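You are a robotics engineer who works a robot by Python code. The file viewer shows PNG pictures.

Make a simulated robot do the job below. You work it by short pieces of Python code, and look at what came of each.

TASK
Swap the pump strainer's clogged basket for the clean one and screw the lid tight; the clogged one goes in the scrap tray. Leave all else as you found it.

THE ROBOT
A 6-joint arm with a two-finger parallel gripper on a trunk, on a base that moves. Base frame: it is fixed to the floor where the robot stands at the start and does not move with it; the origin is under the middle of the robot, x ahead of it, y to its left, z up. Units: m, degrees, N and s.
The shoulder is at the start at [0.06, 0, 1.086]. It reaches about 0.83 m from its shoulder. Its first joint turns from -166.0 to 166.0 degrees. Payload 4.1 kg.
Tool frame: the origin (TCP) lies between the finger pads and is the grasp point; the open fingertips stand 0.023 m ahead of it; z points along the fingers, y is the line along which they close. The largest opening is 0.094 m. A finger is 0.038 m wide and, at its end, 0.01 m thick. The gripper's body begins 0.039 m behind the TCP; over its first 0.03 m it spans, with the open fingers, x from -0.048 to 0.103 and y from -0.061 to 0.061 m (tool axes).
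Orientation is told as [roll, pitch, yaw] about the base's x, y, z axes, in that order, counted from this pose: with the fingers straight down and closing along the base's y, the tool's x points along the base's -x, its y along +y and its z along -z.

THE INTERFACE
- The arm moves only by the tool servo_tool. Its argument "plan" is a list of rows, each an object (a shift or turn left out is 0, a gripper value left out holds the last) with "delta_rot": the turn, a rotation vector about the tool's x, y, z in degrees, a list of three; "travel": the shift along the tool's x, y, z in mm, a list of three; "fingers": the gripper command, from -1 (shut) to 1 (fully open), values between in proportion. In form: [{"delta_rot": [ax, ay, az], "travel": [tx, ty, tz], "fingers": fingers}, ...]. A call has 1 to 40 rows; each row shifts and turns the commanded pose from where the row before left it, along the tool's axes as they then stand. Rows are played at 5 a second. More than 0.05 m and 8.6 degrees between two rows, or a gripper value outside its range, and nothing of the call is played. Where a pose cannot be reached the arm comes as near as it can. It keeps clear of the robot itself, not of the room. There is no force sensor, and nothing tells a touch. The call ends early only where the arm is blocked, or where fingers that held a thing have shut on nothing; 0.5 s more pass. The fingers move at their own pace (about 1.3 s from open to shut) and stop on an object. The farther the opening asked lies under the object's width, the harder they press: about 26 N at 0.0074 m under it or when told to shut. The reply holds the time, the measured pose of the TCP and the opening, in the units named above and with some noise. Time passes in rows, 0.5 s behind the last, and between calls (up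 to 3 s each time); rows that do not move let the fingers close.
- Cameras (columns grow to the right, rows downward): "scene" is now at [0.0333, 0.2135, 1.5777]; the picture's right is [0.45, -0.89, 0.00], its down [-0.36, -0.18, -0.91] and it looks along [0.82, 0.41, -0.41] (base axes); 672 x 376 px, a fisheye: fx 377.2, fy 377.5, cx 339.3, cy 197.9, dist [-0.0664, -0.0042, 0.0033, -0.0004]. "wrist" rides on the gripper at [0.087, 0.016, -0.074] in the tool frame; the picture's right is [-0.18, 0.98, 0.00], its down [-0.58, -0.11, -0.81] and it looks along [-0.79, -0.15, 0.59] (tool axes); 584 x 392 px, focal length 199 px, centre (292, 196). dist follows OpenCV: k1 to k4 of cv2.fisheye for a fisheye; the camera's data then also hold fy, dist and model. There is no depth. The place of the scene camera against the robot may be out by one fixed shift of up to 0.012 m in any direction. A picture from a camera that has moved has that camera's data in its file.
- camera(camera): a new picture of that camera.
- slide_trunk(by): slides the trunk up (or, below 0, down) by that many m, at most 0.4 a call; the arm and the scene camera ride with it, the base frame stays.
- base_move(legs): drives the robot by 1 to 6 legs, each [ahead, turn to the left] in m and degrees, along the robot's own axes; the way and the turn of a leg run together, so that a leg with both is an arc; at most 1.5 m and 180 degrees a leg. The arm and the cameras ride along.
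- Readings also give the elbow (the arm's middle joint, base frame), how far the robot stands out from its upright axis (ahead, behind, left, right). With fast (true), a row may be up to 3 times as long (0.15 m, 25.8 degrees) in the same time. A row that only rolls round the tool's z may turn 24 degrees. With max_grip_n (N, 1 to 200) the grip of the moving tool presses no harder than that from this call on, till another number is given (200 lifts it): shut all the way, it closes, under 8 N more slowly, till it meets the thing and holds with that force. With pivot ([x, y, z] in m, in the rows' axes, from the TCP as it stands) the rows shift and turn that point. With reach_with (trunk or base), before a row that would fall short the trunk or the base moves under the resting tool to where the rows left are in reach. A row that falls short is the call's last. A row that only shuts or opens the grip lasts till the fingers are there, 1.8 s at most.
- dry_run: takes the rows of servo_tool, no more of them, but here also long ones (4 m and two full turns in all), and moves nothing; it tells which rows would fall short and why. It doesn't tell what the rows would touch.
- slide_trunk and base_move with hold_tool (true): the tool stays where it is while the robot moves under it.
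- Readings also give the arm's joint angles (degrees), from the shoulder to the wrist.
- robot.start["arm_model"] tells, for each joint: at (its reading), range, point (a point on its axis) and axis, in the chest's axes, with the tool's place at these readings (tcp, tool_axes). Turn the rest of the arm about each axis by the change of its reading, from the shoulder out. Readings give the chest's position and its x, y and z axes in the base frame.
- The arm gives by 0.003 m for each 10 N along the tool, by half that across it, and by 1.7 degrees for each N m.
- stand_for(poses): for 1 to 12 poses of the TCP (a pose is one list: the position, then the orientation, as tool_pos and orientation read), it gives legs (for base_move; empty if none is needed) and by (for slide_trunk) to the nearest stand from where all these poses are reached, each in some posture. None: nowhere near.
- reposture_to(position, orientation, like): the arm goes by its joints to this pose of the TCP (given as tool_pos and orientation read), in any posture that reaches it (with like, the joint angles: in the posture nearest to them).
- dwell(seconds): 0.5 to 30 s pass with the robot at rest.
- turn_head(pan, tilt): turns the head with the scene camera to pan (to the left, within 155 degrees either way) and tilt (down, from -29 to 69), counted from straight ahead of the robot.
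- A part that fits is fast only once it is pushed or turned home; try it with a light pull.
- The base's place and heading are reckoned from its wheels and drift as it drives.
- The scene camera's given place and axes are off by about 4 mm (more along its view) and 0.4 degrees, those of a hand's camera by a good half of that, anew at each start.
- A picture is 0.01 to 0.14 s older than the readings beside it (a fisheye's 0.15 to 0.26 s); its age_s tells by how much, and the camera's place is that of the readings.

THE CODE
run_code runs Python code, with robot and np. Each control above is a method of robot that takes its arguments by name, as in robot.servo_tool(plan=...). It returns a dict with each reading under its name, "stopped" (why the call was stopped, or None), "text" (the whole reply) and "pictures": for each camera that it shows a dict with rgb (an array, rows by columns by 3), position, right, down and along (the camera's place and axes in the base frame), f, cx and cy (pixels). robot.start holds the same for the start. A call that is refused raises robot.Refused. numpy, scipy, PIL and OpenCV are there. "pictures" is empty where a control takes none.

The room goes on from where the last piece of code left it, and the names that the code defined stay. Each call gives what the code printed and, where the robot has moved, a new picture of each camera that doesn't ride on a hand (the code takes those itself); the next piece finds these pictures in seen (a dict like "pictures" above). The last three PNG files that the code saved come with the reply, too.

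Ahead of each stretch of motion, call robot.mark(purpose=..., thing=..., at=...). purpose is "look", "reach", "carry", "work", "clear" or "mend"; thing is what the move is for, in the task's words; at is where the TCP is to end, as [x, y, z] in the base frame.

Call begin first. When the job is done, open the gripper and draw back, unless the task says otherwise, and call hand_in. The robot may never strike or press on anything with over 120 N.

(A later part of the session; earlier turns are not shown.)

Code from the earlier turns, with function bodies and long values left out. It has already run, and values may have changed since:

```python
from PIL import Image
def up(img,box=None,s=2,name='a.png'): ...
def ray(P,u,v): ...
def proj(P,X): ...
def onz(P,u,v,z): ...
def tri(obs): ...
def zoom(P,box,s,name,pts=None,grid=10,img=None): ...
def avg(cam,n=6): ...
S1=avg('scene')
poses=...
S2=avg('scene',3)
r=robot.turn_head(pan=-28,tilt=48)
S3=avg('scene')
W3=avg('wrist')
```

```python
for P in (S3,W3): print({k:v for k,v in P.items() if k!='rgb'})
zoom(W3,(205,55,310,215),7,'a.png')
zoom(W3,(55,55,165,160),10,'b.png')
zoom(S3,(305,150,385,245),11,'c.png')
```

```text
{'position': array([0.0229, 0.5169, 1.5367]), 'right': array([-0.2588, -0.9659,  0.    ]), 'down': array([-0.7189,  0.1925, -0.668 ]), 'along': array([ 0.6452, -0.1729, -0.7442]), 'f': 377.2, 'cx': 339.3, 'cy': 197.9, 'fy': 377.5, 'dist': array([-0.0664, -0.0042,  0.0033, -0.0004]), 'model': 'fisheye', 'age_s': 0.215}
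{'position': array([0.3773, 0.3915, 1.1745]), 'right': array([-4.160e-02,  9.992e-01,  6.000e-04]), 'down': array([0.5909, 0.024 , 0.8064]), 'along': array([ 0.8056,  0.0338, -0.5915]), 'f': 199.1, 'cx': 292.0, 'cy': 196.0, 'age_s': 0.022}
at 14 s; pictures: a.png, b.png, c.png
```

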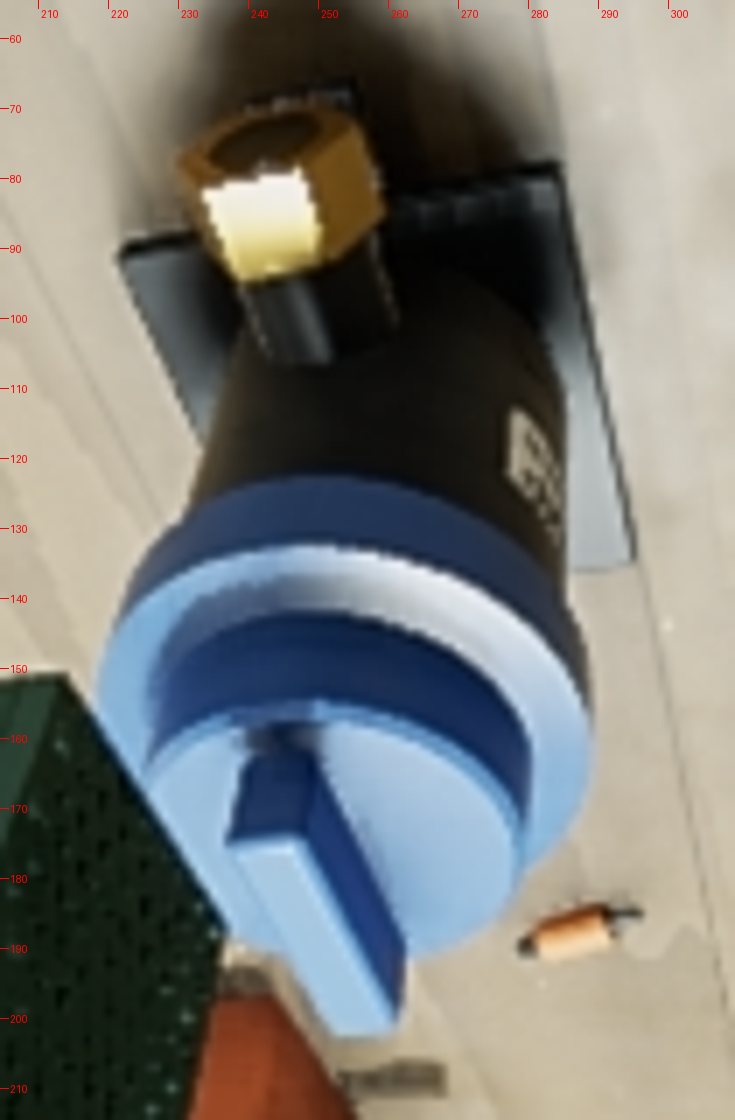

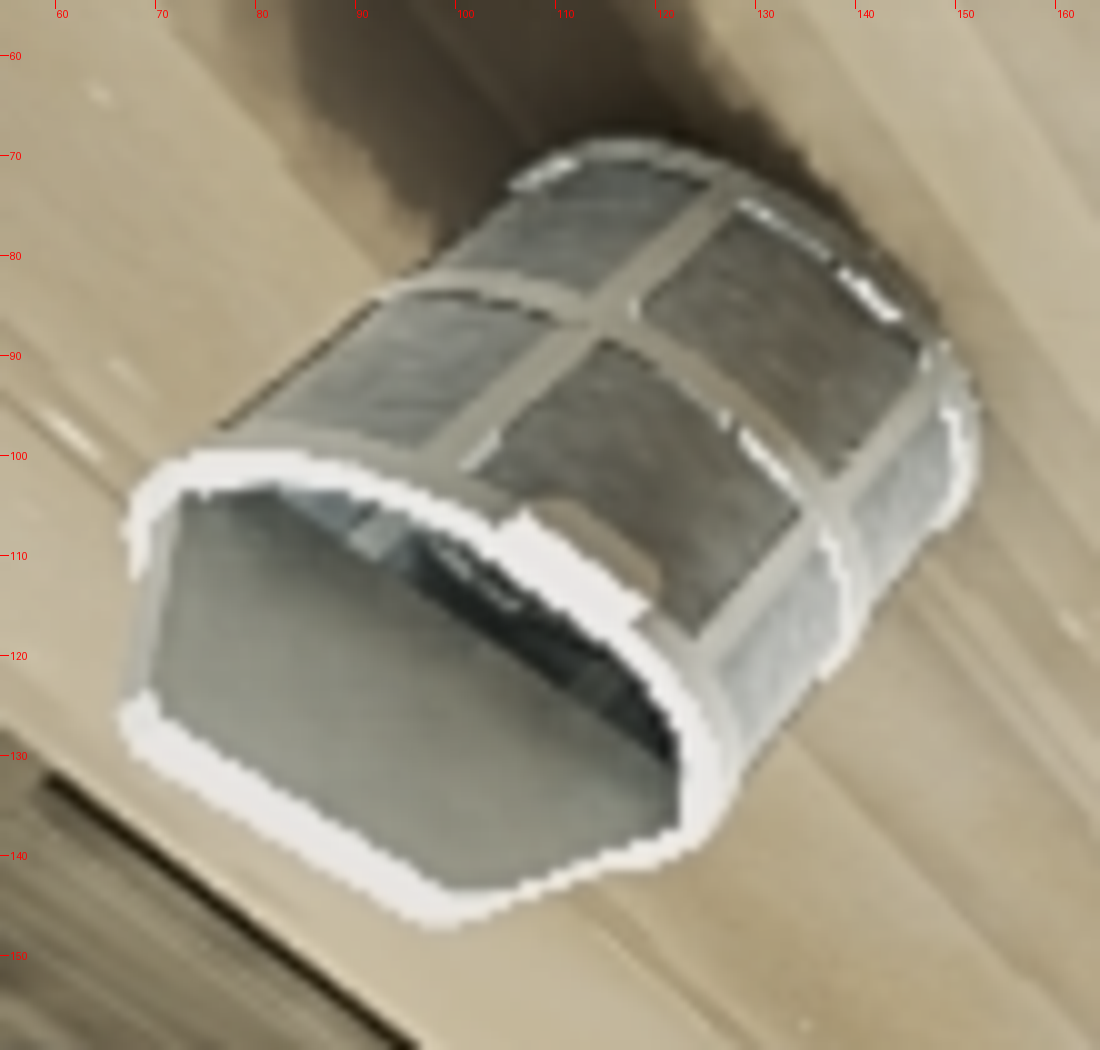

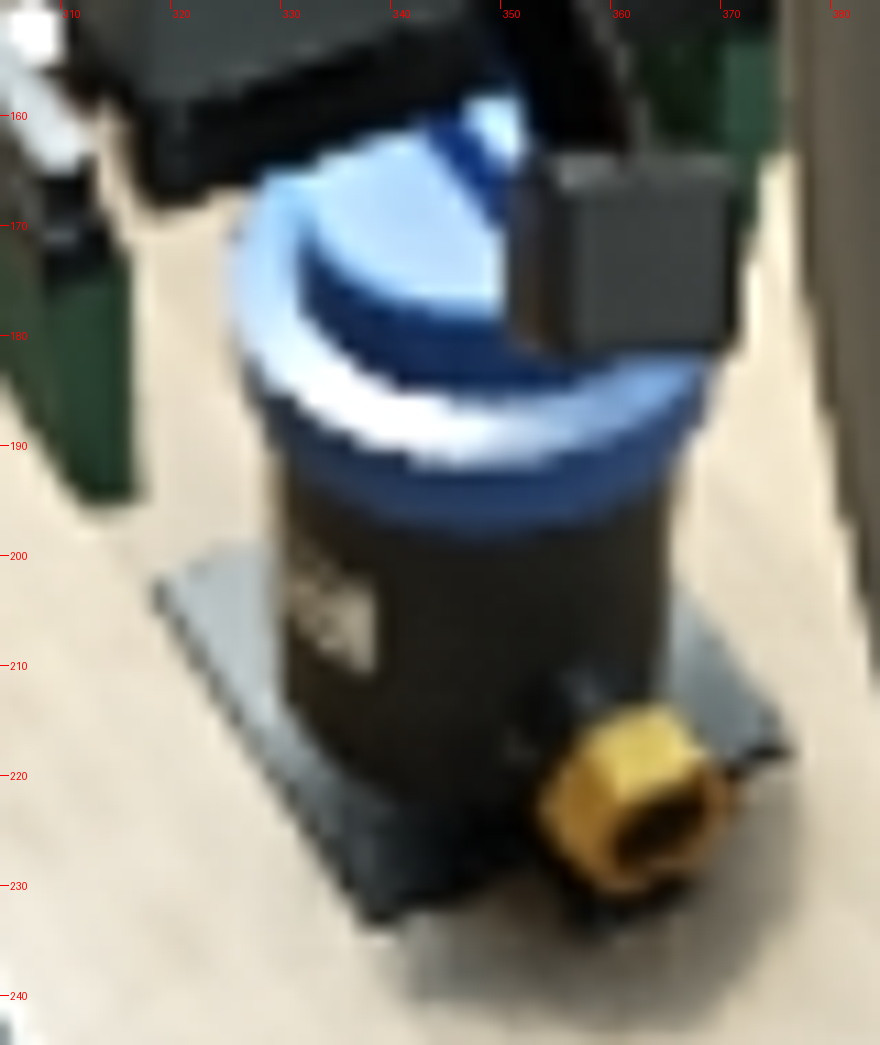

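```python
from scipy.optimize import least_squares
from scipy.spatial.transform import Rotation as Rot
for z in [0.845,0.85,0.855]:
    A=onz(W3,222,92,z);B=onz(W3,283.5,80,z);C=onz(W3,294.5,135,z)
    print(z,A.round(4),B.round(4),C.round(4),((A+C)/2).round(4),np.linalg.norm(A-B),np.linalg.norm(B-C))
    A=onz(S3,376,216.5,z);B=onz(S3,338.5,232,z);C=onz(S3,318.5,201.5,z)
    print('  S',A.round(4),B.round(4),C.round(4),((A+C)/2).round(4),np.linalg.norm(A-B),np.linalg.norm(B-C))
for z in [1.0,1.01,1.02]:
    c=np.array([onz(W3,u,v,z) for u,v in [(237,175),(247.7,173.3),(261.5,202),(252,203)]])
    d=(c[2]+c[3]-c[0]-c[1])/2
    print(z,c.mean(0).round(4),np.linalg.norm(d),np.linalg.norm(c[0]-c[1]),np.degrees(np.arctan2(d[1],d[0])))
R0=np.diag([-1.,1,-1])
def Rof(o): return Rot.from_euler('xyz',o,degrees=True).as_matrix()@R0
def circ(c,r,z,n=72):
    t=np.linspace(0,2*np.pi,n,endpoint=False); return np.c_[c[0]+r*np.cos(t),c[1]+r*np.sin(t),np.full(n,z)]
def fitcirc(P,px,z):
    X=np.array([onz(P,u,v,z) for u,v in px])[:,:2]
    s=least_squares(lambda q:np.linalg.norm(X-q[:2],axis=1)-q[2],[*X.mean(0),0.04]); return s.x.round(4),round(float(np.std(s.fun)),5)
col3=[(218.3,153),(222,143.5),(232,136),(248,132.2),(262,134),(275,141),(285,152),(289,163),(287,172),(281,179)]
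dome3=[(225.5,165),(232,158.3),(250,154.8),(262,157.5),(273,164.5),(279,175),(277,184),(270,189.7),(263,191.5)]
for z in [0.96,0.97,0.98,0.99,1.0]: print(z,fitcirc(W3,col3,z),fitcirc(W3,dome3,z))
```

```text
0.845 [0.5437 0.2841 0.845 ] [0.5211 0.3844 0.845 ] [0.6225 0.4068 0.845 ] [0.5831 0.3455 0.845 ] 0.10279124623515258 0.10388229489511755
  S [0.5429 0.2875 0.845 ] [0.5219 0.385  0.845 ] [0.6243 0.4084 0.845 ] [0.5836 0.3479 0.845 ] 0.09978603695919001 0.10501601172396544
0.85 [0.5412 0.2858 0.85  ] [0.5189 0.3845 0.85  ] [0.6188 0.4066 0.85  ] [0.58   0.3462 0.85  ] 0.10123143976724436 0.10230593230186845
  S [0.5391 0.2891 0.85  ] [0.5183 0.386  0.85  ] [0.62   0.4092 0.85  ] [0.5796 0.3492 0.85  ] 0.0990647268756336 0.10425689641585517
0.855 [0.5387 0.2874 0.855 ] [0.5167 0.3846 0.855 ] [0.6151 0.4064 0.855 ] [0.5769 0.3469 0.855 ] 0.09967163329933612 0.10072956970861936
  S [0.5354 0.2908 0.855 ] [0.5147 0.387  0.855 ] [0.6156 0.41   0.855 ] [0.5755 0.3504 0.855 ] 0.09834341679207724 0.10349778110774506
1.0 [0.6021 0.3415 1.    ] 0.06531376051307396 0.01478766237043718 10.59357864691141
1.01 [0.5892 0.3444 1.01  ] 0.06157085160115002 0.013940231862102661 10.59357864691142
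1.02 [0.5764 0.3473 1.02  ] 0.057827942689225975 0.013092801353768141 10.593578646911446
0.96 (array([0.588 , 0.3444, 0.0519]), 0.00084) (array([0.6171, 0.3377, 0.0437]), 0.00043)
0.97 (array([0.5782, 0.3466, 0.0495]), 0.0008) (array([0.606 , 0.3402, 0.0416]), 0.00041)
0.98 (array([0.5684, 0.3488, 0.0471]), 0.00076) (array([0.5948, 0.3427, 0.0396]), 0.00039)
0.99 (array([0.5586, 0.351 , 0.0447]), 0.00072) (array([0.5836, 0.3452, 0.0376]), 0.00037)
1.0 (array([0.5487, 0.3532, 0.0423]), 0.00068) (array([0.5724, 0.3477, 0.0355]), 0.00035)
at 14 s; pictures: none, as the robot has not moved
```

```python
cmd=dict(p=np.array([0.4645,0.39625,1.09865]),yaw=13.1,f=1.0)
def fcmd(w): return float(np.clip(w/0.094*2-1,-1,1))
def rows_from(samples,c):
    rows=[]; p=c['p'].copy(); yaw=c['yaw']; f=c['f']
    for q,y,g in samples:
        R=Rof([0,0,yaw]); t=R.T@(np.array(q)-p)*1000
        row=dict(travel=[float(round(x,3)) for x in t],delta_rot=[0.,0.,float(round(-(y-yaw),3))])
        if g is not None: row['fingers']=float(g); f=g
        rows.append(row); p=np.array(q,float); yaw=y
    return rows,dict(p=p,yaw=yaw,f=f)
def ease(n,a=0.25):
    t=(np.arange(n)+.5)/n; v=np.minimum(1,np.minimum(t,1-t)/a+0.15); s=np.cumsum(v); return s/s[-1]
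def line(p1,yaw1=None,n=8,f=None,c=None,a=0.25):
    c=c or cmd; yaw1=c['yaw'] if yaw1 is None else yaw1
    return [(c['p']+(np.array(p1)-c['p'])*s,c['yaw']+(yaw1-c['yaw'])*s,f) for s in ease(n,a)]
def brief(r):
    print('stopped',r['stopped'],'| t',r['time'],'pos',r['tool_pos'],'ori',r['orientation'],'w',r['gripper_width'],'q',r['joint angles'])
def play(samples,dry=False,**kw):
    global cmd,last
    rows,c=rows_from(samples,cmd)
    if dry:
        print(robot.dry_run(plan=rows)['text']); return
    r=robot.servo_tool(plan=rows,**kw); cmd=c; last=r; brief(r)
    print('   cmd',cmd['p'].round(4),round(cmd['yaw'],1),'err mm',((np.array(r['tool_pos'])-cmd['p'])*1000).round(1))
    return r
sm=line([0.577,0.347,1.075],-168,n=27,f=fcmd(0.05),a=0.15)
play(sm,dry=True)
```

```text
every row is in reach
at 14 s; pictures: scene
```

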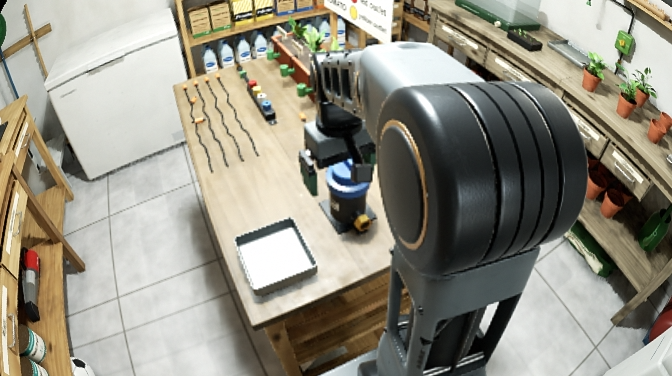

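```python
robot.mark(purpose="reach", thing="pump strainer lid", at=[0.577,0.347,1.022])
r=play(sm)
W4=avg('wrist'); S4=avg('scene')
print({k:v for k,v in W4.items() if k!='rgb'})
zoom(W4,(0,0,584,392),2.2,'a.png',grid=50)
c=(0.577,0.347)
zoom(W4,(215,40,365,200),6.5,'b.png',pts=[circ(c,0.049,0.971),circ(c,0.036,0.996)])
```

```text
stopped None | t 19.5 pos [0.5769, 0.3462, 1.0757] ori [0.0, 0.2, -168.3] w 0.0498 q [20.0, 24.9, 0.0, 88.6, -0.1, 66.3, 161.4]
   cmd [0.577 0.347 1.075] -168.0 err mm [-0.1 -0.8  0.7]
{'position': array([0.6658, 0.3473, 1.1497]), 'right': array([ 0.0196, -0.9998,  0.0021]), 'down': array([-0.593 , -0.0099,  0.8052]), 'along': array([-0.805 , -0.0171, -0.593 ]), 'f': 199.1, 'cx': 292.0, 'cy': 196.0, 'age_s': 0.039}
at 19 s; pictures: scene, a.png, b.png
```

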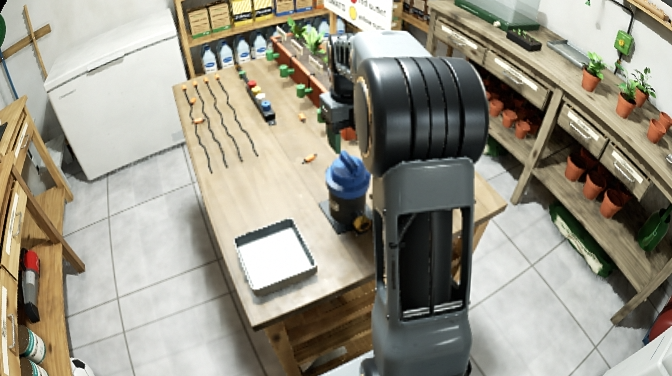

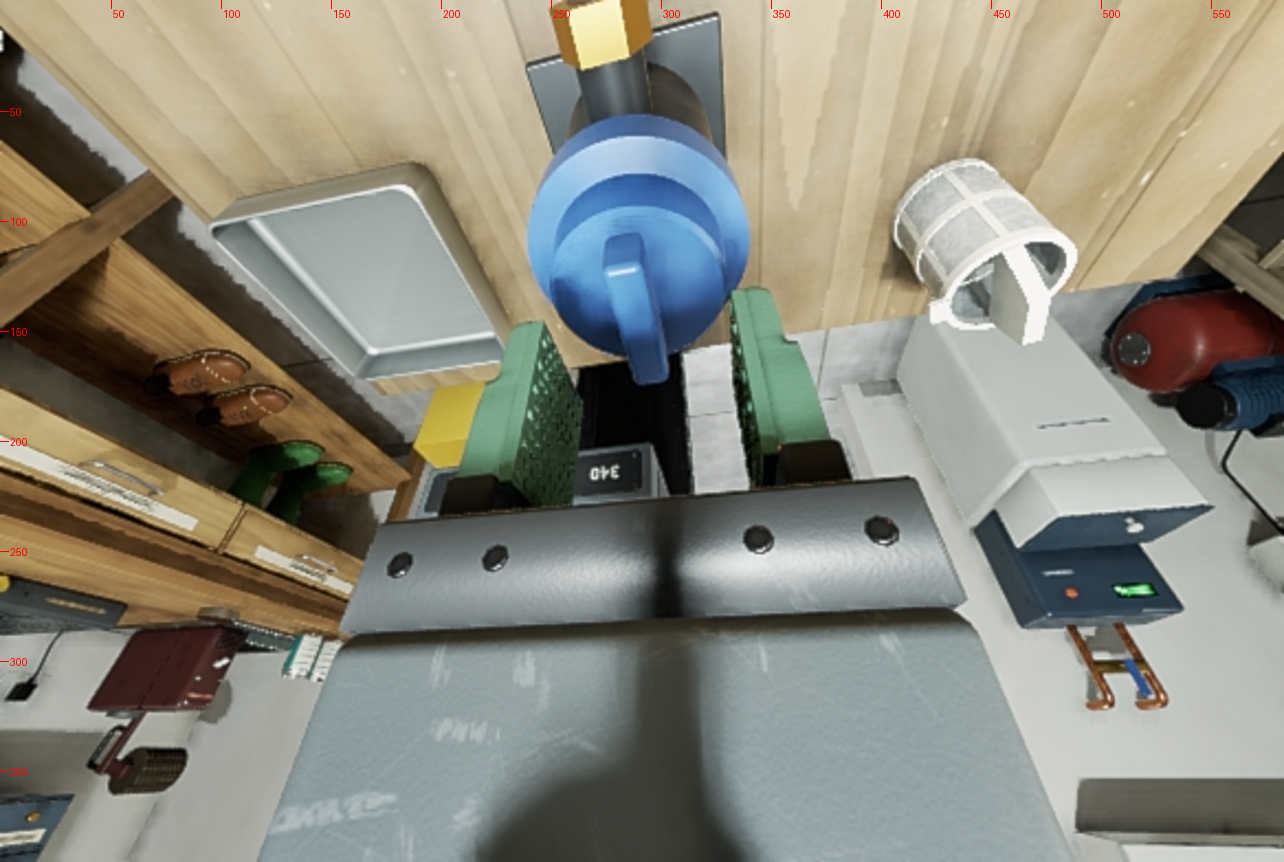

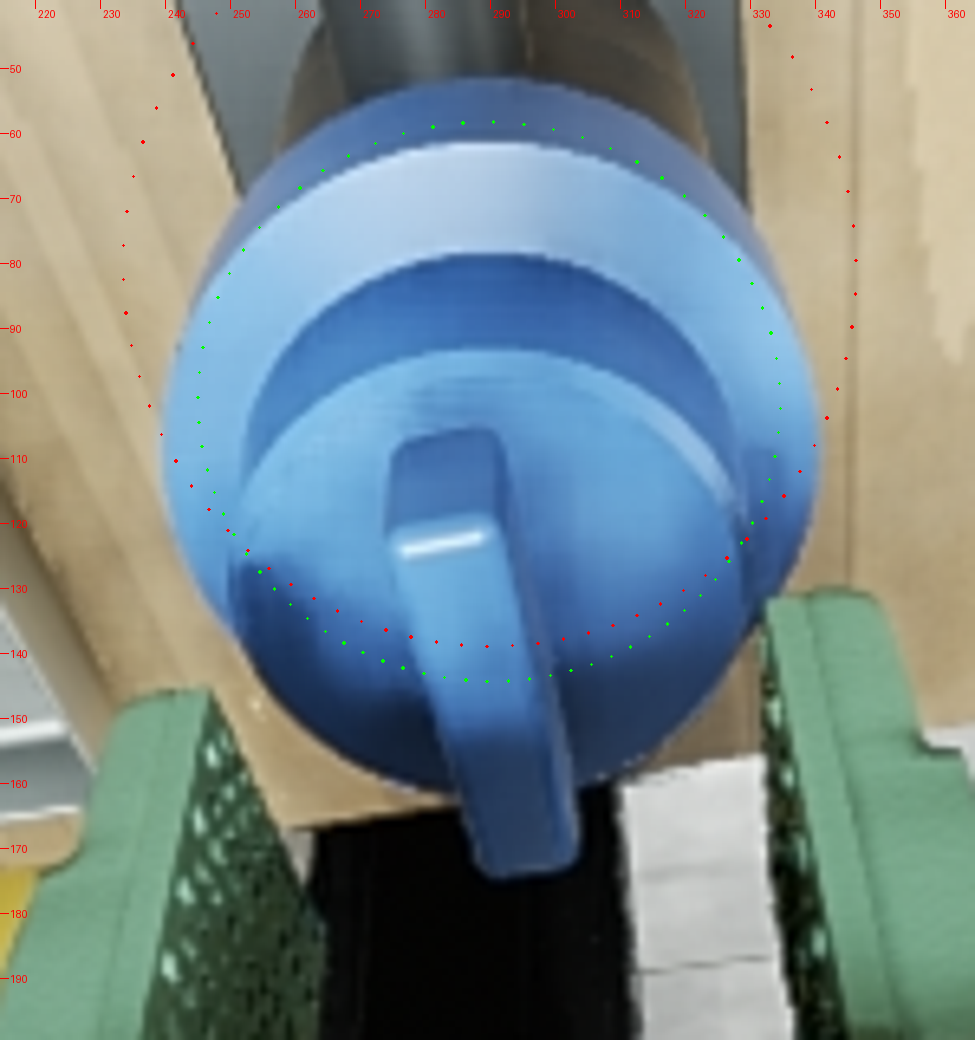

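```python
col4=[(239.3,106),(242,90),(252,75),(268,65),(289,61.3),(308,64),(325,74),(337,90),(341,108),(338,122),(243,125)]
dome4=[(249.5,128),(253,112),(265,99.5),(289,93),(310,98),(324,110),(329,128),(322,148),(308,158.5),(275,160.5),(258,150)]
for z in [0.96,0.97,0.98,0.99,1.0,1.01,1.02]: print(z,'col',fitcirc(W3,col3,z),fitcirc(W4,col4,z),'dome',fitcirc(W3,dome3,z),fitcirc(W4,dome4,z))
# rib corners: W3 near-right(237,175), near-left(247.7,173.3), far-left(261.5,202), far-right(252,203)
for a,b in [((237,175),(303.5,172.5)),((247.7,173.3),(288,175)),((261.5,202),(274,122)),((252,203),(291,118.7))]:
    print(tri([(W3,*a),(W4,*b)]))
print('plate FL',tri([(W3,294.5,135),(W4,240,31)]),tri([(W3,294.5,135),(S3,318.5,201.5)]),tri([(W4,240,31),(S3,318.5,201.5)]))
zoom(W4,(395,60,505,170),9,'a.png')
zoom(S4,(305,100,385,245),7,'b.png')
zoom(W4,(225,0,345,90),9,'c.png')
```

```text
0.96 col (array([0.588 , 0.3444, 0.0519]), 0.00084) (array([0.5471, 0.3467, 0.0519]), 0.00035) dome (array([0.6171, 0.3377, 0.0437]), 0.00043) (array([0.5271, 0.3474, 0.0449]), 0.00041)
0.97 col (array([0.5782, 0.3466, 0.0495]), 0.0008) (array([0.5534, 0.3468, 0.0492]), 0.00033) dome (array([0.606 , 0.3402, 0.0416]), 0.00041) (array([0.5344, 0.3474, 0.0425]), 0.00039)
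0.98 col (array([0.5684, 0.3488, 0.0471]), 0.00076) (array([0.5596, 0.3468, 0.0465]), 0.00032) dome (array([0.5948, 0.3427, 0.0396]), 0.00039) (array([0.5417, 0.3474, 0.0402]), 0.00037)
0.99 col (array([0.5586, 0.351 , 0.0447]), 0.00072) (array([0.5659, 0.3468, 0.0437]), 0.0003) dome (array([0.5836, 0.3452, 0.0376]), 0.00037) (array([0.549 , 0.3473, 0.0378]), 0.00034)
1.0 col (array([0.5487, 0.3532, 0.0423]), 0.00068) (array([0.5721, 0.3469, 0.041 ]), 0.00028) dome (array([0.5724, 0.3477, 0.0355]), 0.00035) (array([0.5563, 0.3473, 0.0354]), 0.00032)
1.01 col (array([0.5389, 0.3554, 0.0398]), 0.00064) (array([0.5784, 0.3469, 0.0382]), 0.00026) dome (array([0.5612, 0.3502, 0.0335]), 0.00033) (array([0.5636, 0.3473, 0.0331]), 0.0003)
1.02 col (array([0.5291, 0.3576, 0.0374]), 0.00061) (array([0.5847, 0.3469, 0.0355]), 0.00024) dome (array([0.5501, 0.3528, 0.0315]), 0.00031) (array([0.571 , 0.3473, 0.0307]), 0.00028)
(array([0.53885393, 0.33677759, 1.02993702]), [0.0023, 0.0023])
(array([0.53520584, 0.34952776, 1.03012243]), [0.0015, 0.0015])
(array([0.58773124, 0.35949095, 1.03046407]), [0.0019, 0.0019])
(array([0.59049939, 0.34762859, 1.03064045]), [0.0014, 0.0014])
plate FL (array([0.59736257, 0.40347625, 0.87812982]), [0.0018, 0.0018]) (array([0.62643884, 0.40745921, 0.84121484]), [0.001, 0.001]) (array([0.59744781, 0.40782443, 0.87342522]), [0.0054, 0.0054])
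at 19 s; pictures: a.png, b.png, c.png
```

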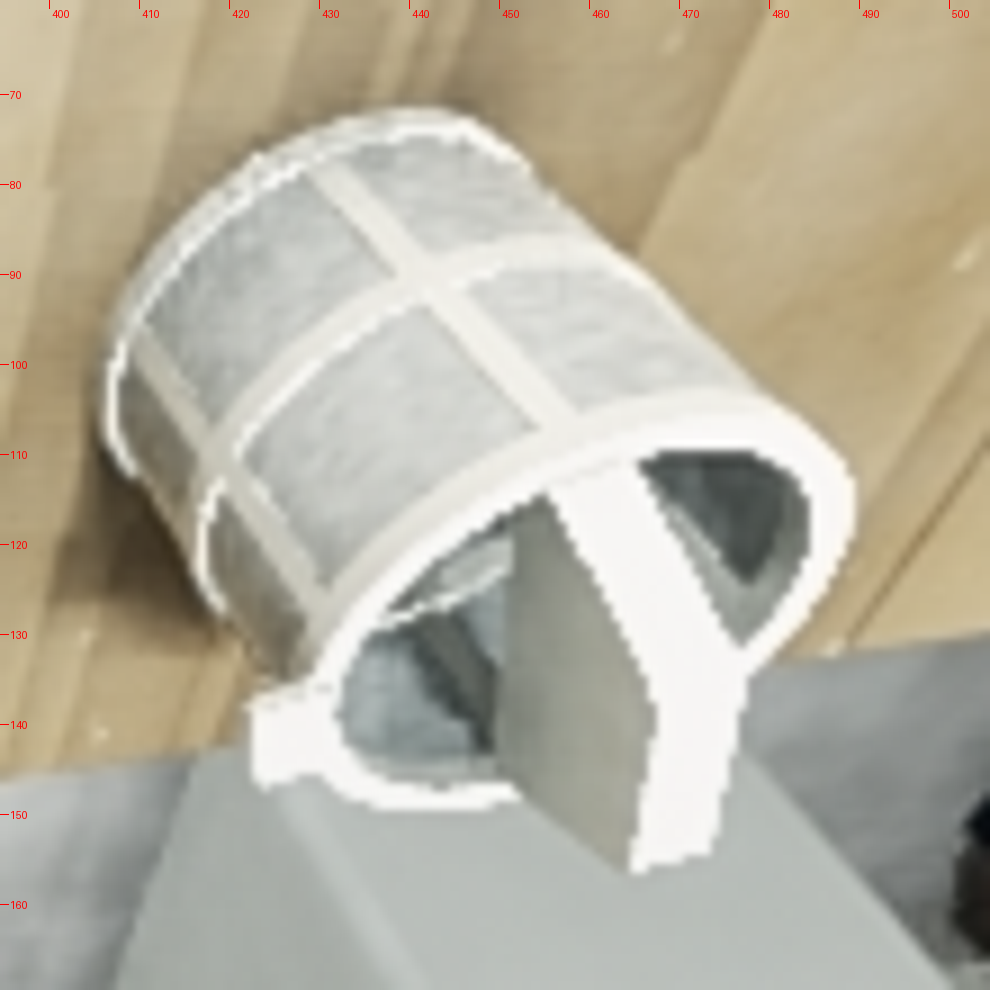

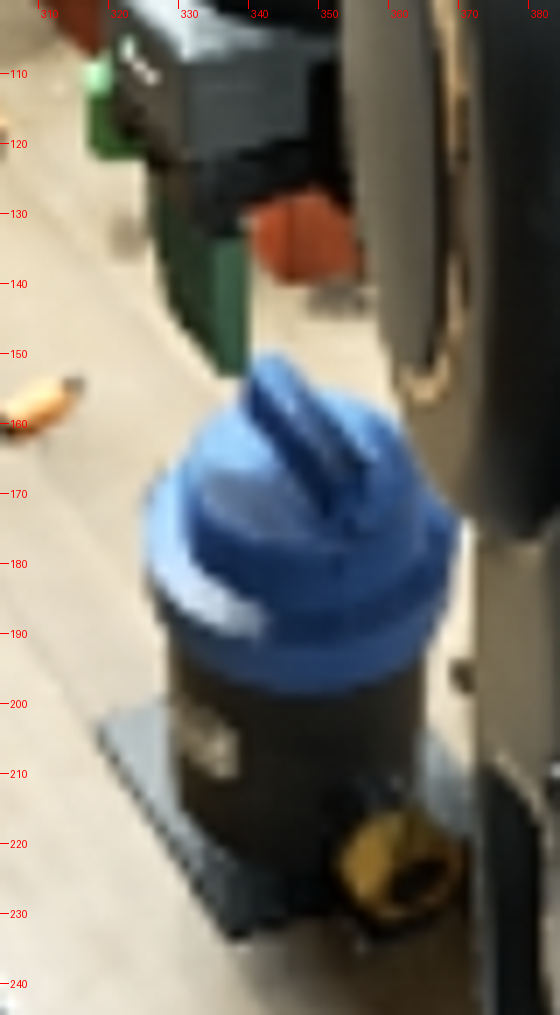

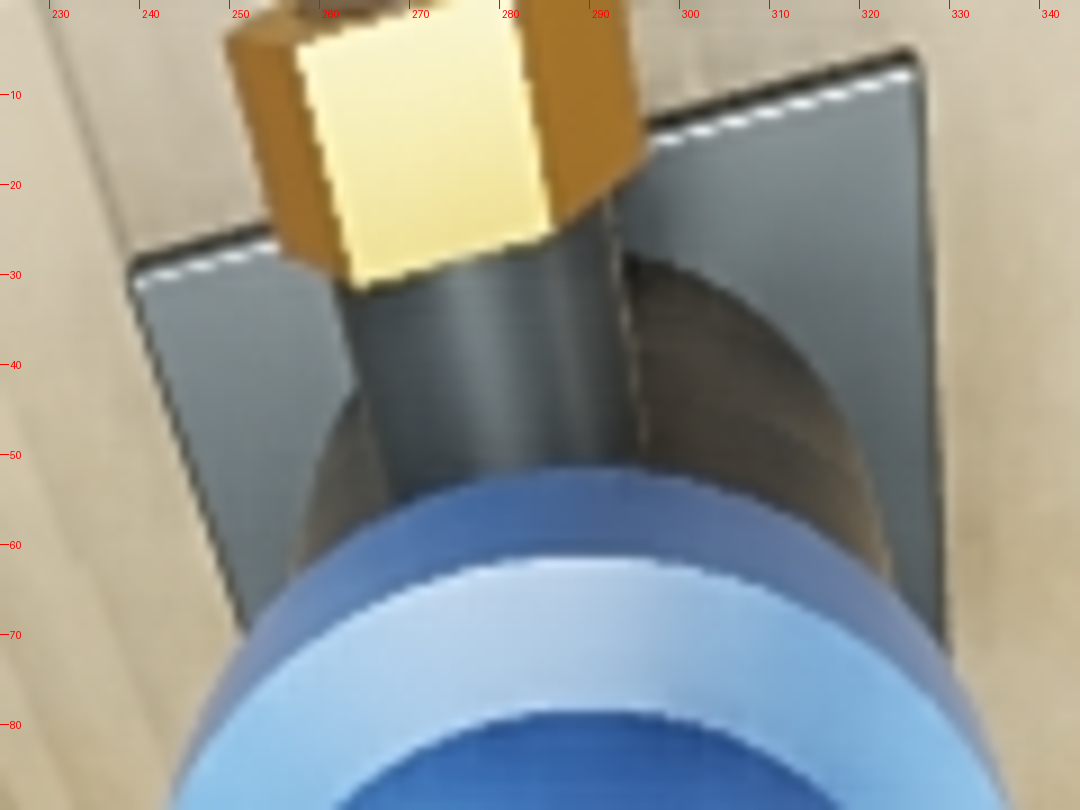

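```python
obs={
'r1':[(W3,237,175),(W4,303.5,172.5)],'r2':[(W3,247.7,173.3),(W4,288,175)],'r3':[(W3,261.5,202),(W4,274,122)],'r4':[(W3,252,203),(W4,291,118.7)],
'pFL':[(W3,294.5,135),(W4,239.3,31),(S3,318.5,201.5)],
'pNL':[(W3,283.5,80),(S3,338.5,232)],'pNR':[(W3,222,92),(S3,376,216.5)],
'f1':[(W3,69.5,123.5),(W4,464.5,156.5)],'f2':[(W3,66,128.5),(W4,473.5,154)],'f3':[(W3,99.5,144),(W4,467.5,137.5)],'f4':[(W3,97,147.5),(W4,477.5,134)],
't1':[(W3,107,105.5),(W4,423.5,147)],'t2':[(W3,119.5,115),(W4,422,138)],
}
for k,o in obs.items(): print(k,tri(o[:2]))
rim3=[(67,108),(70,102),(77,99.3),(88,100),(98,104),(121,121.5),(125.5,128),(127,134),(124,139.5),(116,142)]
rim4=[(429,136),(433,128),(441,120),(452,112),(464,107),(476,105),(485,109),(489.5,116),(486,125),(479,133),(450,148.7),(440,149.5),(432,147)]
bot3=[(108,71),(117,68),(127,70),(140,79),(149,88),(152.5,98),(150,107)]
bot4=[(408,111),(405.5,102),(409,91),(418,80),(430,73),(441,71.3),(450,75)]
for z in [0.94,0.95,0.96]: print('rim',z,fitcirc(W3,rim3,z),fitcirc(W4,rim4,z))
for z in [0.86,0.87,0.88]: print('bot',z,fitcirc(W3,bot3,z),fitcirc(W4,bot4,z))
zoom(W4,(85,60,245,190),6,'a.png')
zoom(W3,(325,0,495,135),6,'b.png')
zoom(S4,(225,205,330,305),9,'c.png')
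```

```text
r1 (array([0.53885393, 0.33677759, 1.02993702]), [0.0023, 0.0023])
r2 (array([0.53520584, 0.34952776, 1.03012243]), [0.0015, 0.0015])
r3 (array([0.58773124, 0.35949095, 1.03046407]), [0.0019, 0.0019])
r4 (array([0.59049939, 0.34762859, 1.03064045]), [0.0014, 0.0014])
pFL (array([0.59734718, 0.40383266, 0.8782749 ]), [0.0015, 0.0015])
pNL (array([0.52094248, 0.38483806, 0.84595316]), [0.0005, 0.0005])
pNR (array([0.54412763, 0.28540632, 0.84376865]), [0.0016, 0.0016])
f1 (array([0.51662081, 0.1519055 , 0.98163015]), [0.0012, 0.0012])
f2 (array([0.52162382, 0.14590195, 0.98349696]), [0.0006, 0.0006])
f3 (array([0.5423845 , 0.16728442, 0.98301655]), [0.0002, 0.0002])
f4 (array([0.54727987, 0.16129582, 0.98382744]), [0.0002, 0.0002])
t1 (array([0.50859386, 0.18393858, 0.95661722]), [0.0013, 0.0013])
t2 (array([0.52042315, 0.19093437, 0.95562074]), [0.0003, 0.0003])
rim 0.94 (array([0.5427, 0.1424, 0.0313]), 0.0005) (array([0.5215, 0.1417, 0.0311]), 0.00042)
rim 0.95 (array([0.5357, 0.153 , 0.0299]), 0.00048) (array([0.5284, 0.1515, 0.0296]), 0.0004)
rim 0.96 (array([0.5286, 0.1636, 0.0286]), 0.00046) (array([0.5353, 0.1613, 0.0281]), 0.00038)
bot 0.86 (array([0.5392, 0.1476, 0.0309]), 0.00054) (array([0.5249, 0.1469, 0.0303]), 0.00053)
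bot 0.87 (array([0.534 , 0.1554, 0.0299]), 0.00053) (array([0.5298, 0.1538, 0.0292]), 0.00051)
bot 0.88 (array([0.5289, 0.1631, 0.0289]), 0.00051) (array([0.5347, 0.1607, 0.0282]), 0.00049)
at 19 s; pictures: a.png, b.png, c.png
```

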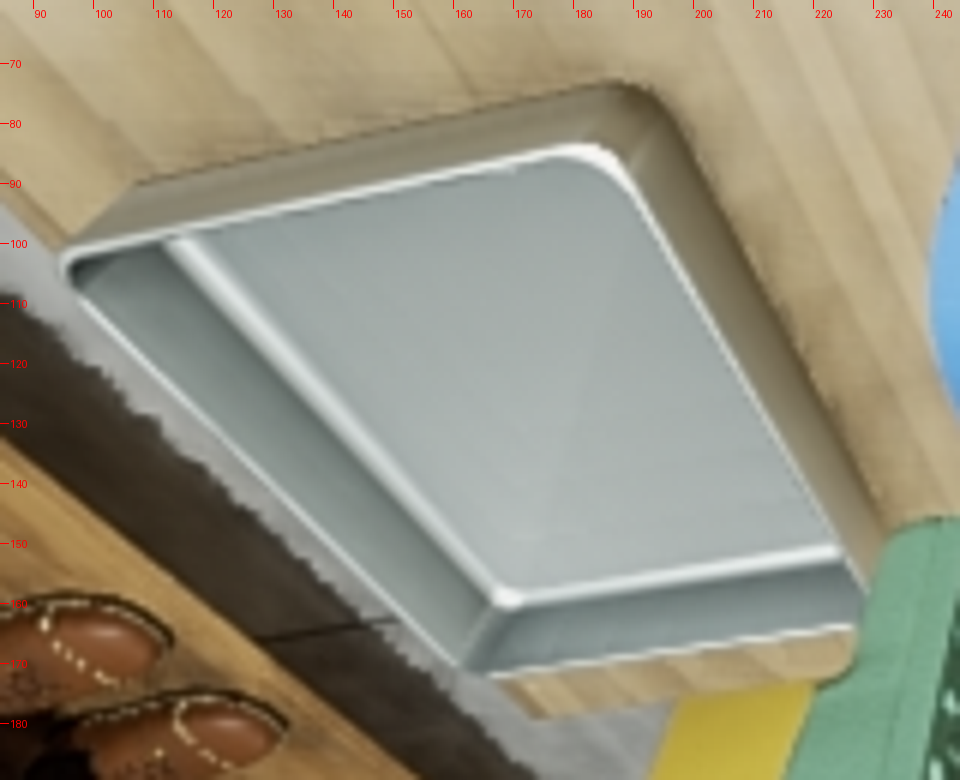

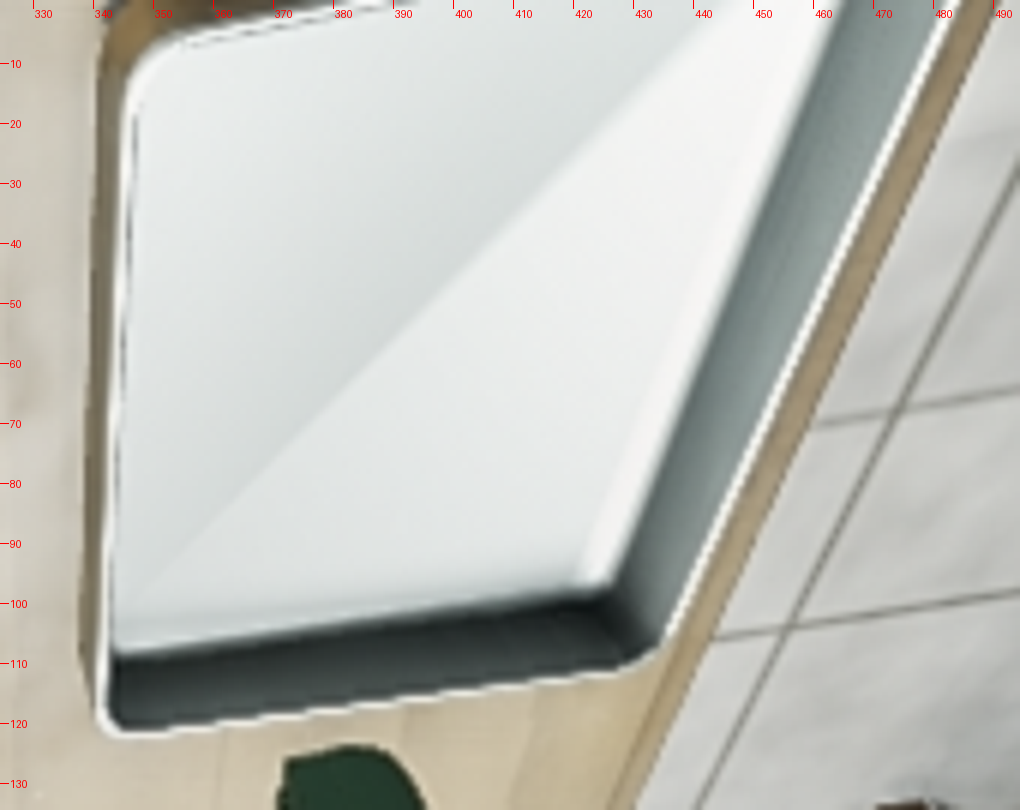

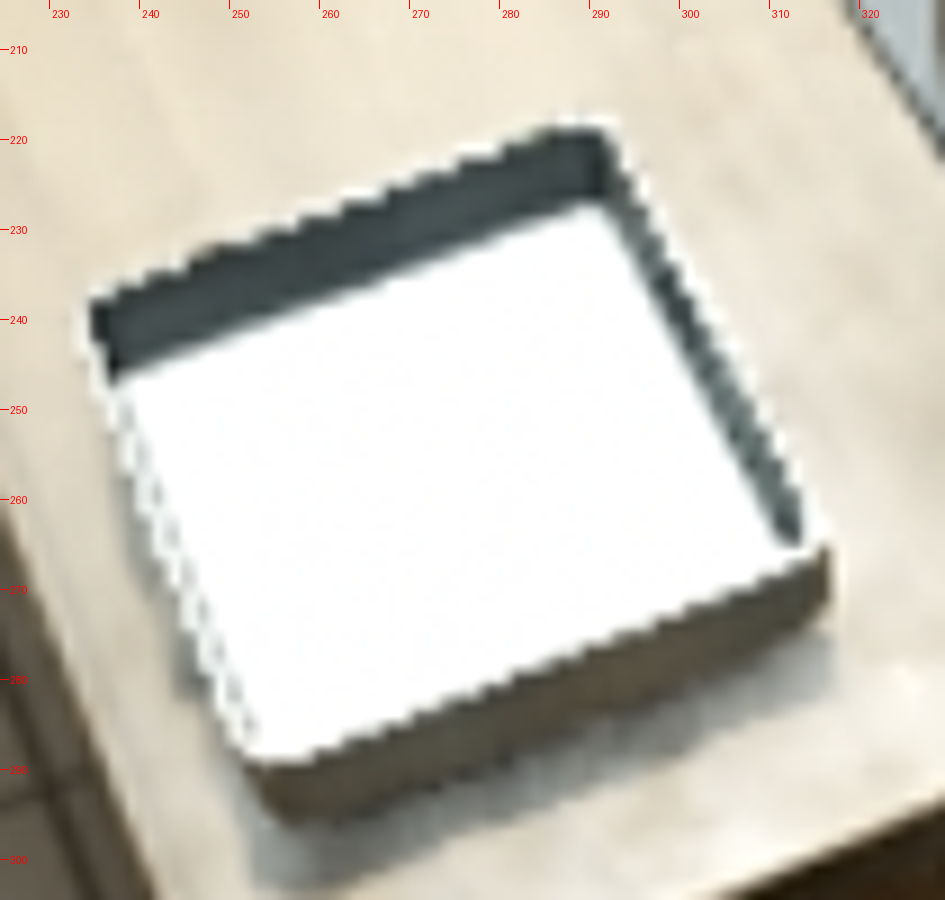

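```python
def toolpts(r,pts): return np.array(r['tool_pos'])+np.array(pts)@Rof(r['orientation']).T
r4=last
w=r4['gripper_width']/2
tips=[[x,s*(w+t),0.023] for s in (-1,1) for t in (0,0.01) for x in np.linspace(-0.019,0.019,9)]
body=[[x,y,-0.039] for x in (0.0,0.019) for y in np.linspace(-.06,.06,13)]
c=(0.563,0.348)
zoom(S4,(305,100,385,205),9,'a.png',pts=[toolpts(r4,tips),circ(c,0.0453,0.9855),circ(c,0.0335,1.009)])
zoom(W4,(195,110,400,260),5,'b.png',pts=[toolpts(r4,tips),toolpts(r4,body)])
print('tray FL floor',tri([(W3,426,97.5),(S4,237,247)]), onz(W3,426,97.5,0.876),onz(W3,343,109,0.876),onz(W4,168,160.5,0.876))
print('tray FL top',tri([(W3,433.5,109.5),(W4,94.5,103)]),'FR top',tri([(W3,341.5,121),(W4,185,84)]))
```

```text
tray FL floor (array([0.53693657, 0.62049623, 0.84717007]), [0.0008, 0.0008]) [0.52360931 0.60086799 0.876     ] [0.54707256 0.4798309  0.876     ] [0.40189376 0.57258126 0.876     ]
tray FL top (array([0.52594647, 0.6000939 , 0.9026079 ]), [0.0026, 0.0026]) FR top (array([0.55148558, 0.47347246, 0.90138065]), [0.0013, 0.0013])
at 19 s; pictures: a.png, b.png
```

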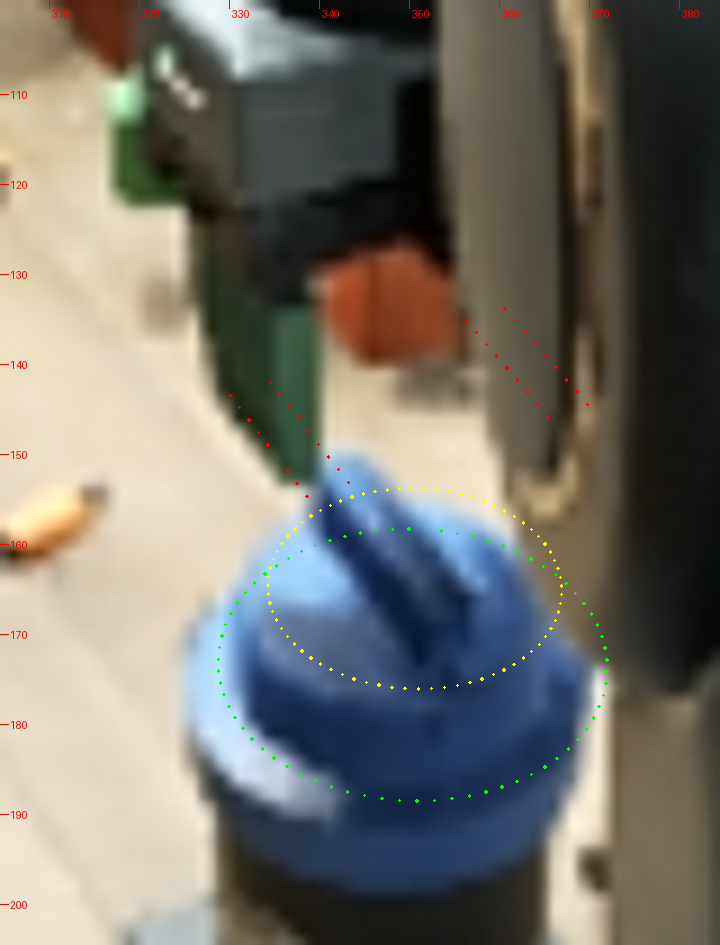

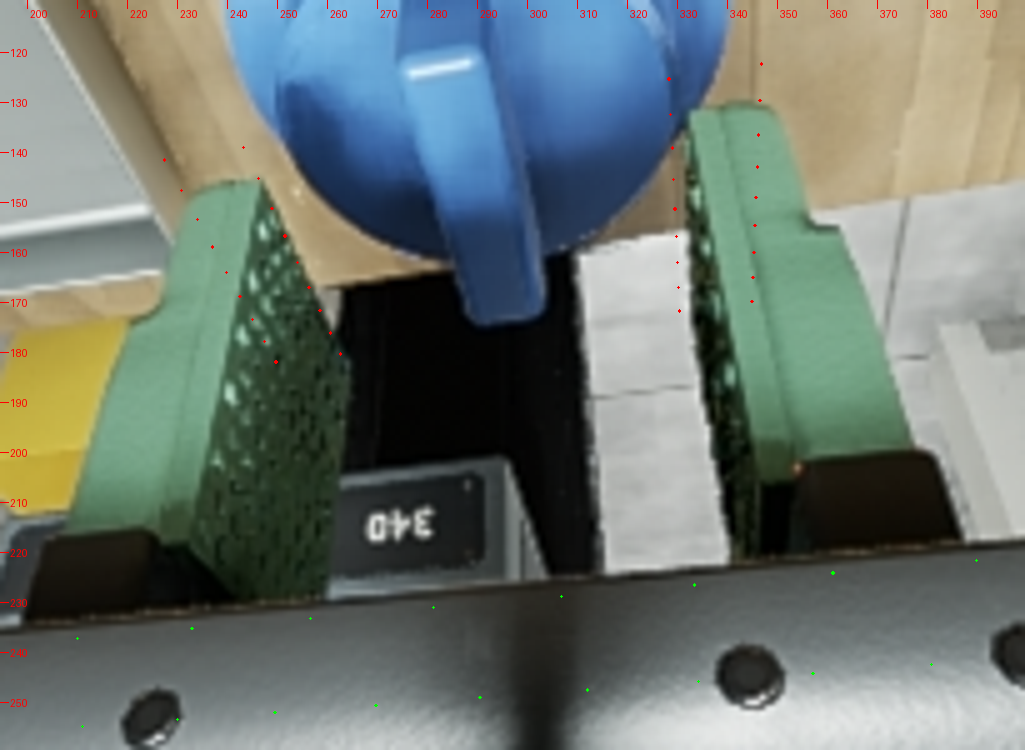

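```python
robot.mark(purpose="reach", thing="pump strainer lid", at=[0.563,0.348,1.036])
p0=cmd['p'].copy(); p1=np.array([0.563,0.3487,1.0355])
s=ease(7)
sm=[(np.r_[p0[:2]+(p1-p0)[:2]*min(1,x*1.6),p0[2]+(p1-p0)[2]*x],-168-0.3*x,None) for x in s]
r5=play(sm)
W5=avg('wrist')
zoom(W5,(170,60,420,260),4.5,'a.png',pts=[circ(c,0.0453,0.9855),circ(c,0.0335,1.009),toolpts(r5,tips)])
```

```text
stopped None | t 21.2 pos [0.5643, 0.3479, 1.0354] ori [0.1, -0.1, -168.1] w 0.0498 q [20.0, 25.1, 0.0, 95.4, -0.1, 59.4, 161.3]
   cmd [0.563  0.3487 1.0355] -168.3 err mm [ 1.3 -0.8 -0.1]
at 21 s; pictures: scene, a.png
```

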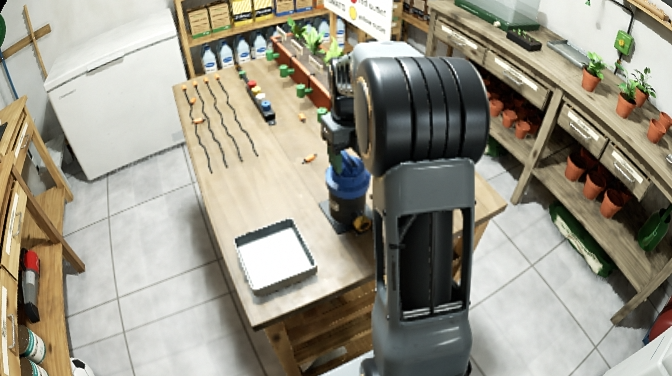

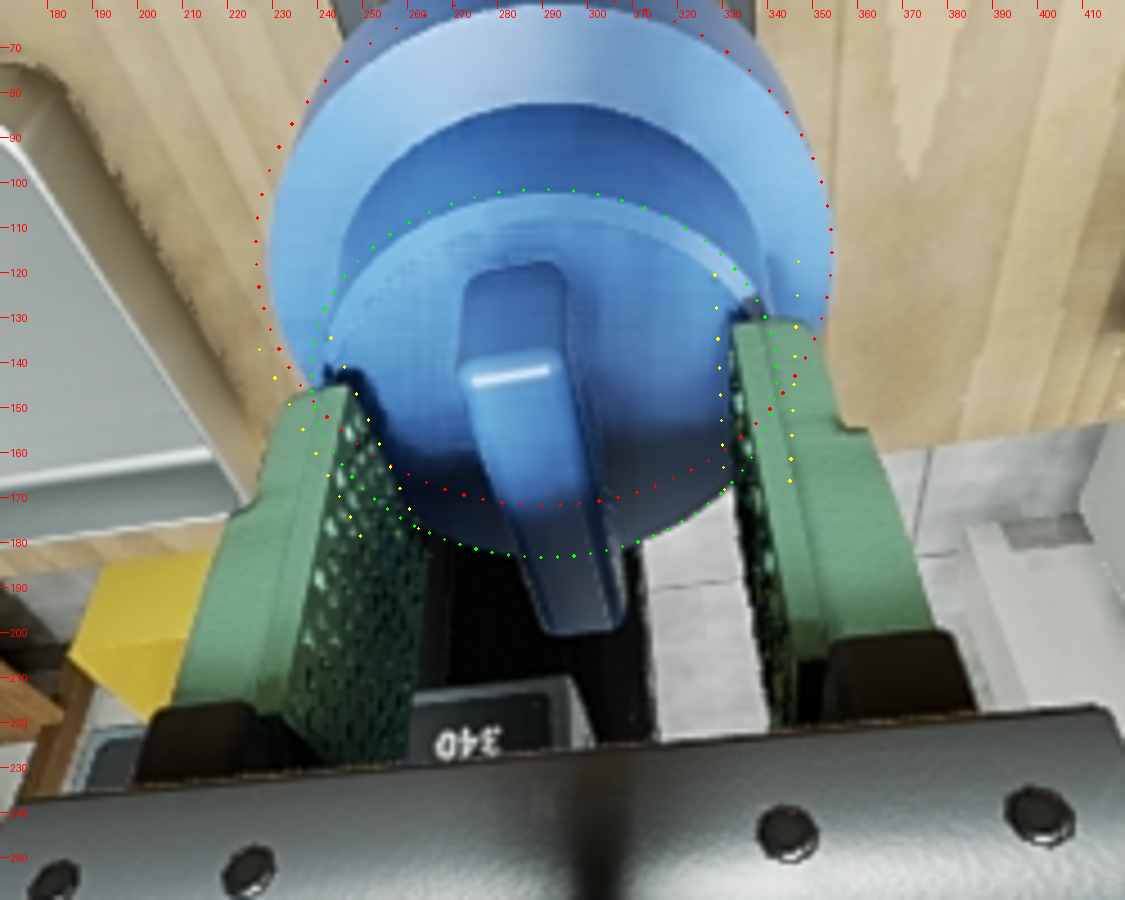

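```python
robot.mark(purpose="work", thing="pump strainer lid (grip and unscrew)", at=[0.563,0.348,1.040])
r6=play([(cmd['p'],cmd['yaw'],-1)])
W6=avg('wrist'); S6=avg('scene')
zoom(W6,(170,40,420,260),4.5,'a.png',pts=[circ(c,0.0453,0.9855),circ(c,0.0335,1.009)])
```

```text
stopped None | t 22.4 pos [0.5629, 0.3481, 1.0364] ori [0.1, 0.1, -167.8] w 0.0134 q [19.9, 25.1, 0.0, 95.4, -0.1, 59.5, 161.0]
   cmd [0.563  0.3487 1.0355] -168.3 err mm [-0.1 -0.6  0.9]
at 22 s; pictures: scene, a.png
```

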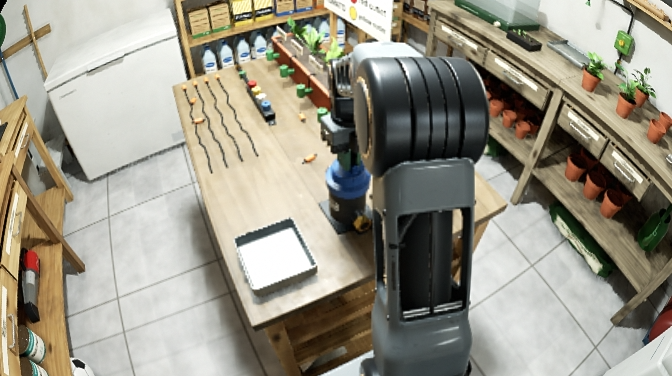

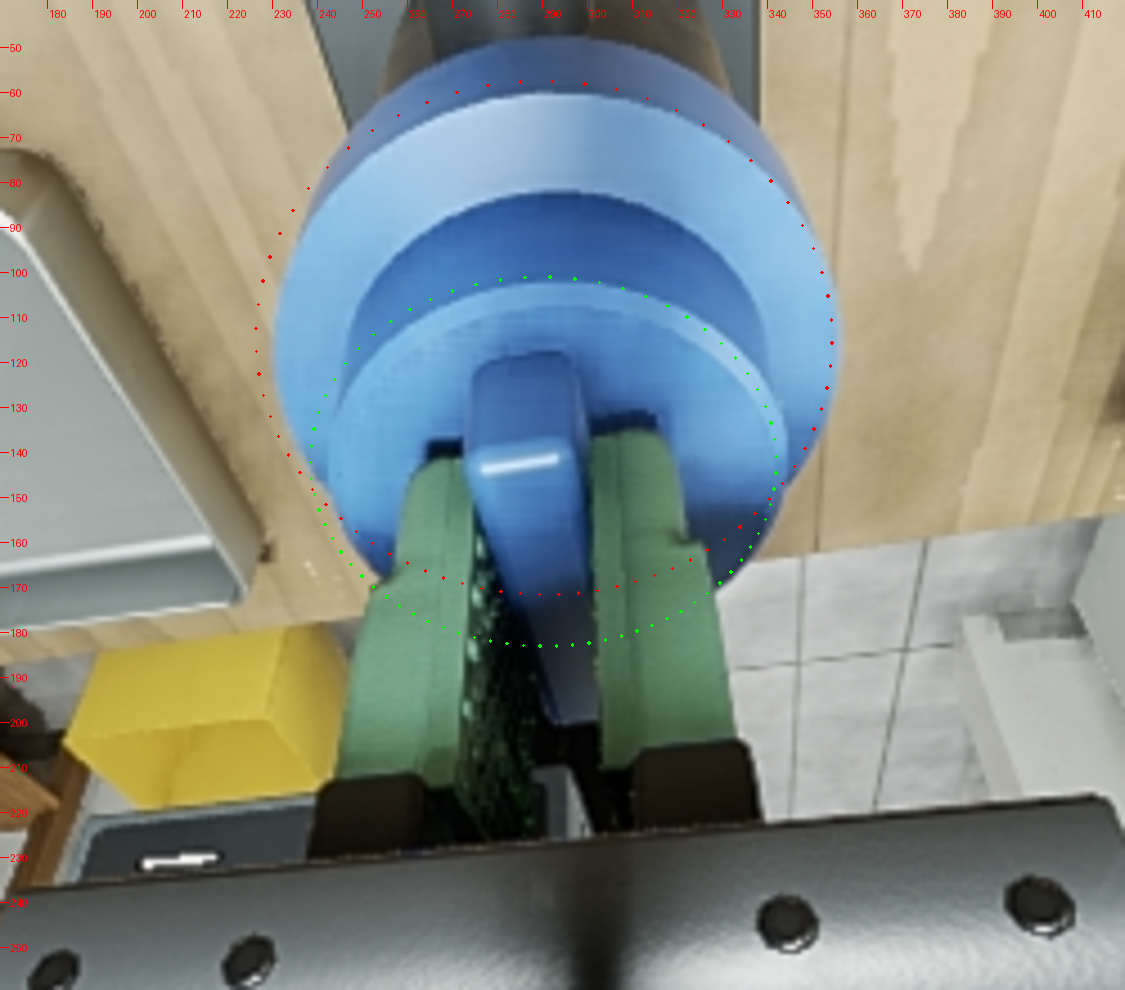

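```python
y0=cmd['yaw']; p0=cmd['p'].copy()
sm=[(p0+[0,0,0.004*d/360],y0+d,None) for d in (3,9,16,24)]
r7=play(sm)
W7=avg('wrist'); S7=avg('scene')
zoom(W7,(150,0,440,260),3.5,'a.png',pts=[circ(c,0.0453,0.9855),circ(c,0.0335,1.009)])
Image.fromarray(np.hstack([S6['rgb'][130:245,305:385],S7['rgb'][130:245,305:385]])).resize((1120,805),Image.BICUBIC).save('b.png')
```

```text
stopped None | t 23.7 pos [0.5629, 0.348, 1.0366] ori [0.0, 0.0, -144.4] w 0.0131 q [20.0, 25.0, 0.0, 95.5, 0.0, 59.5, 137.5]
   cmd [0.563  0.3487 1.0358] -144.3 err mm [-0.1 -0.7  0.8]
at 24 s; pictures: scene, a.png, b.png
```

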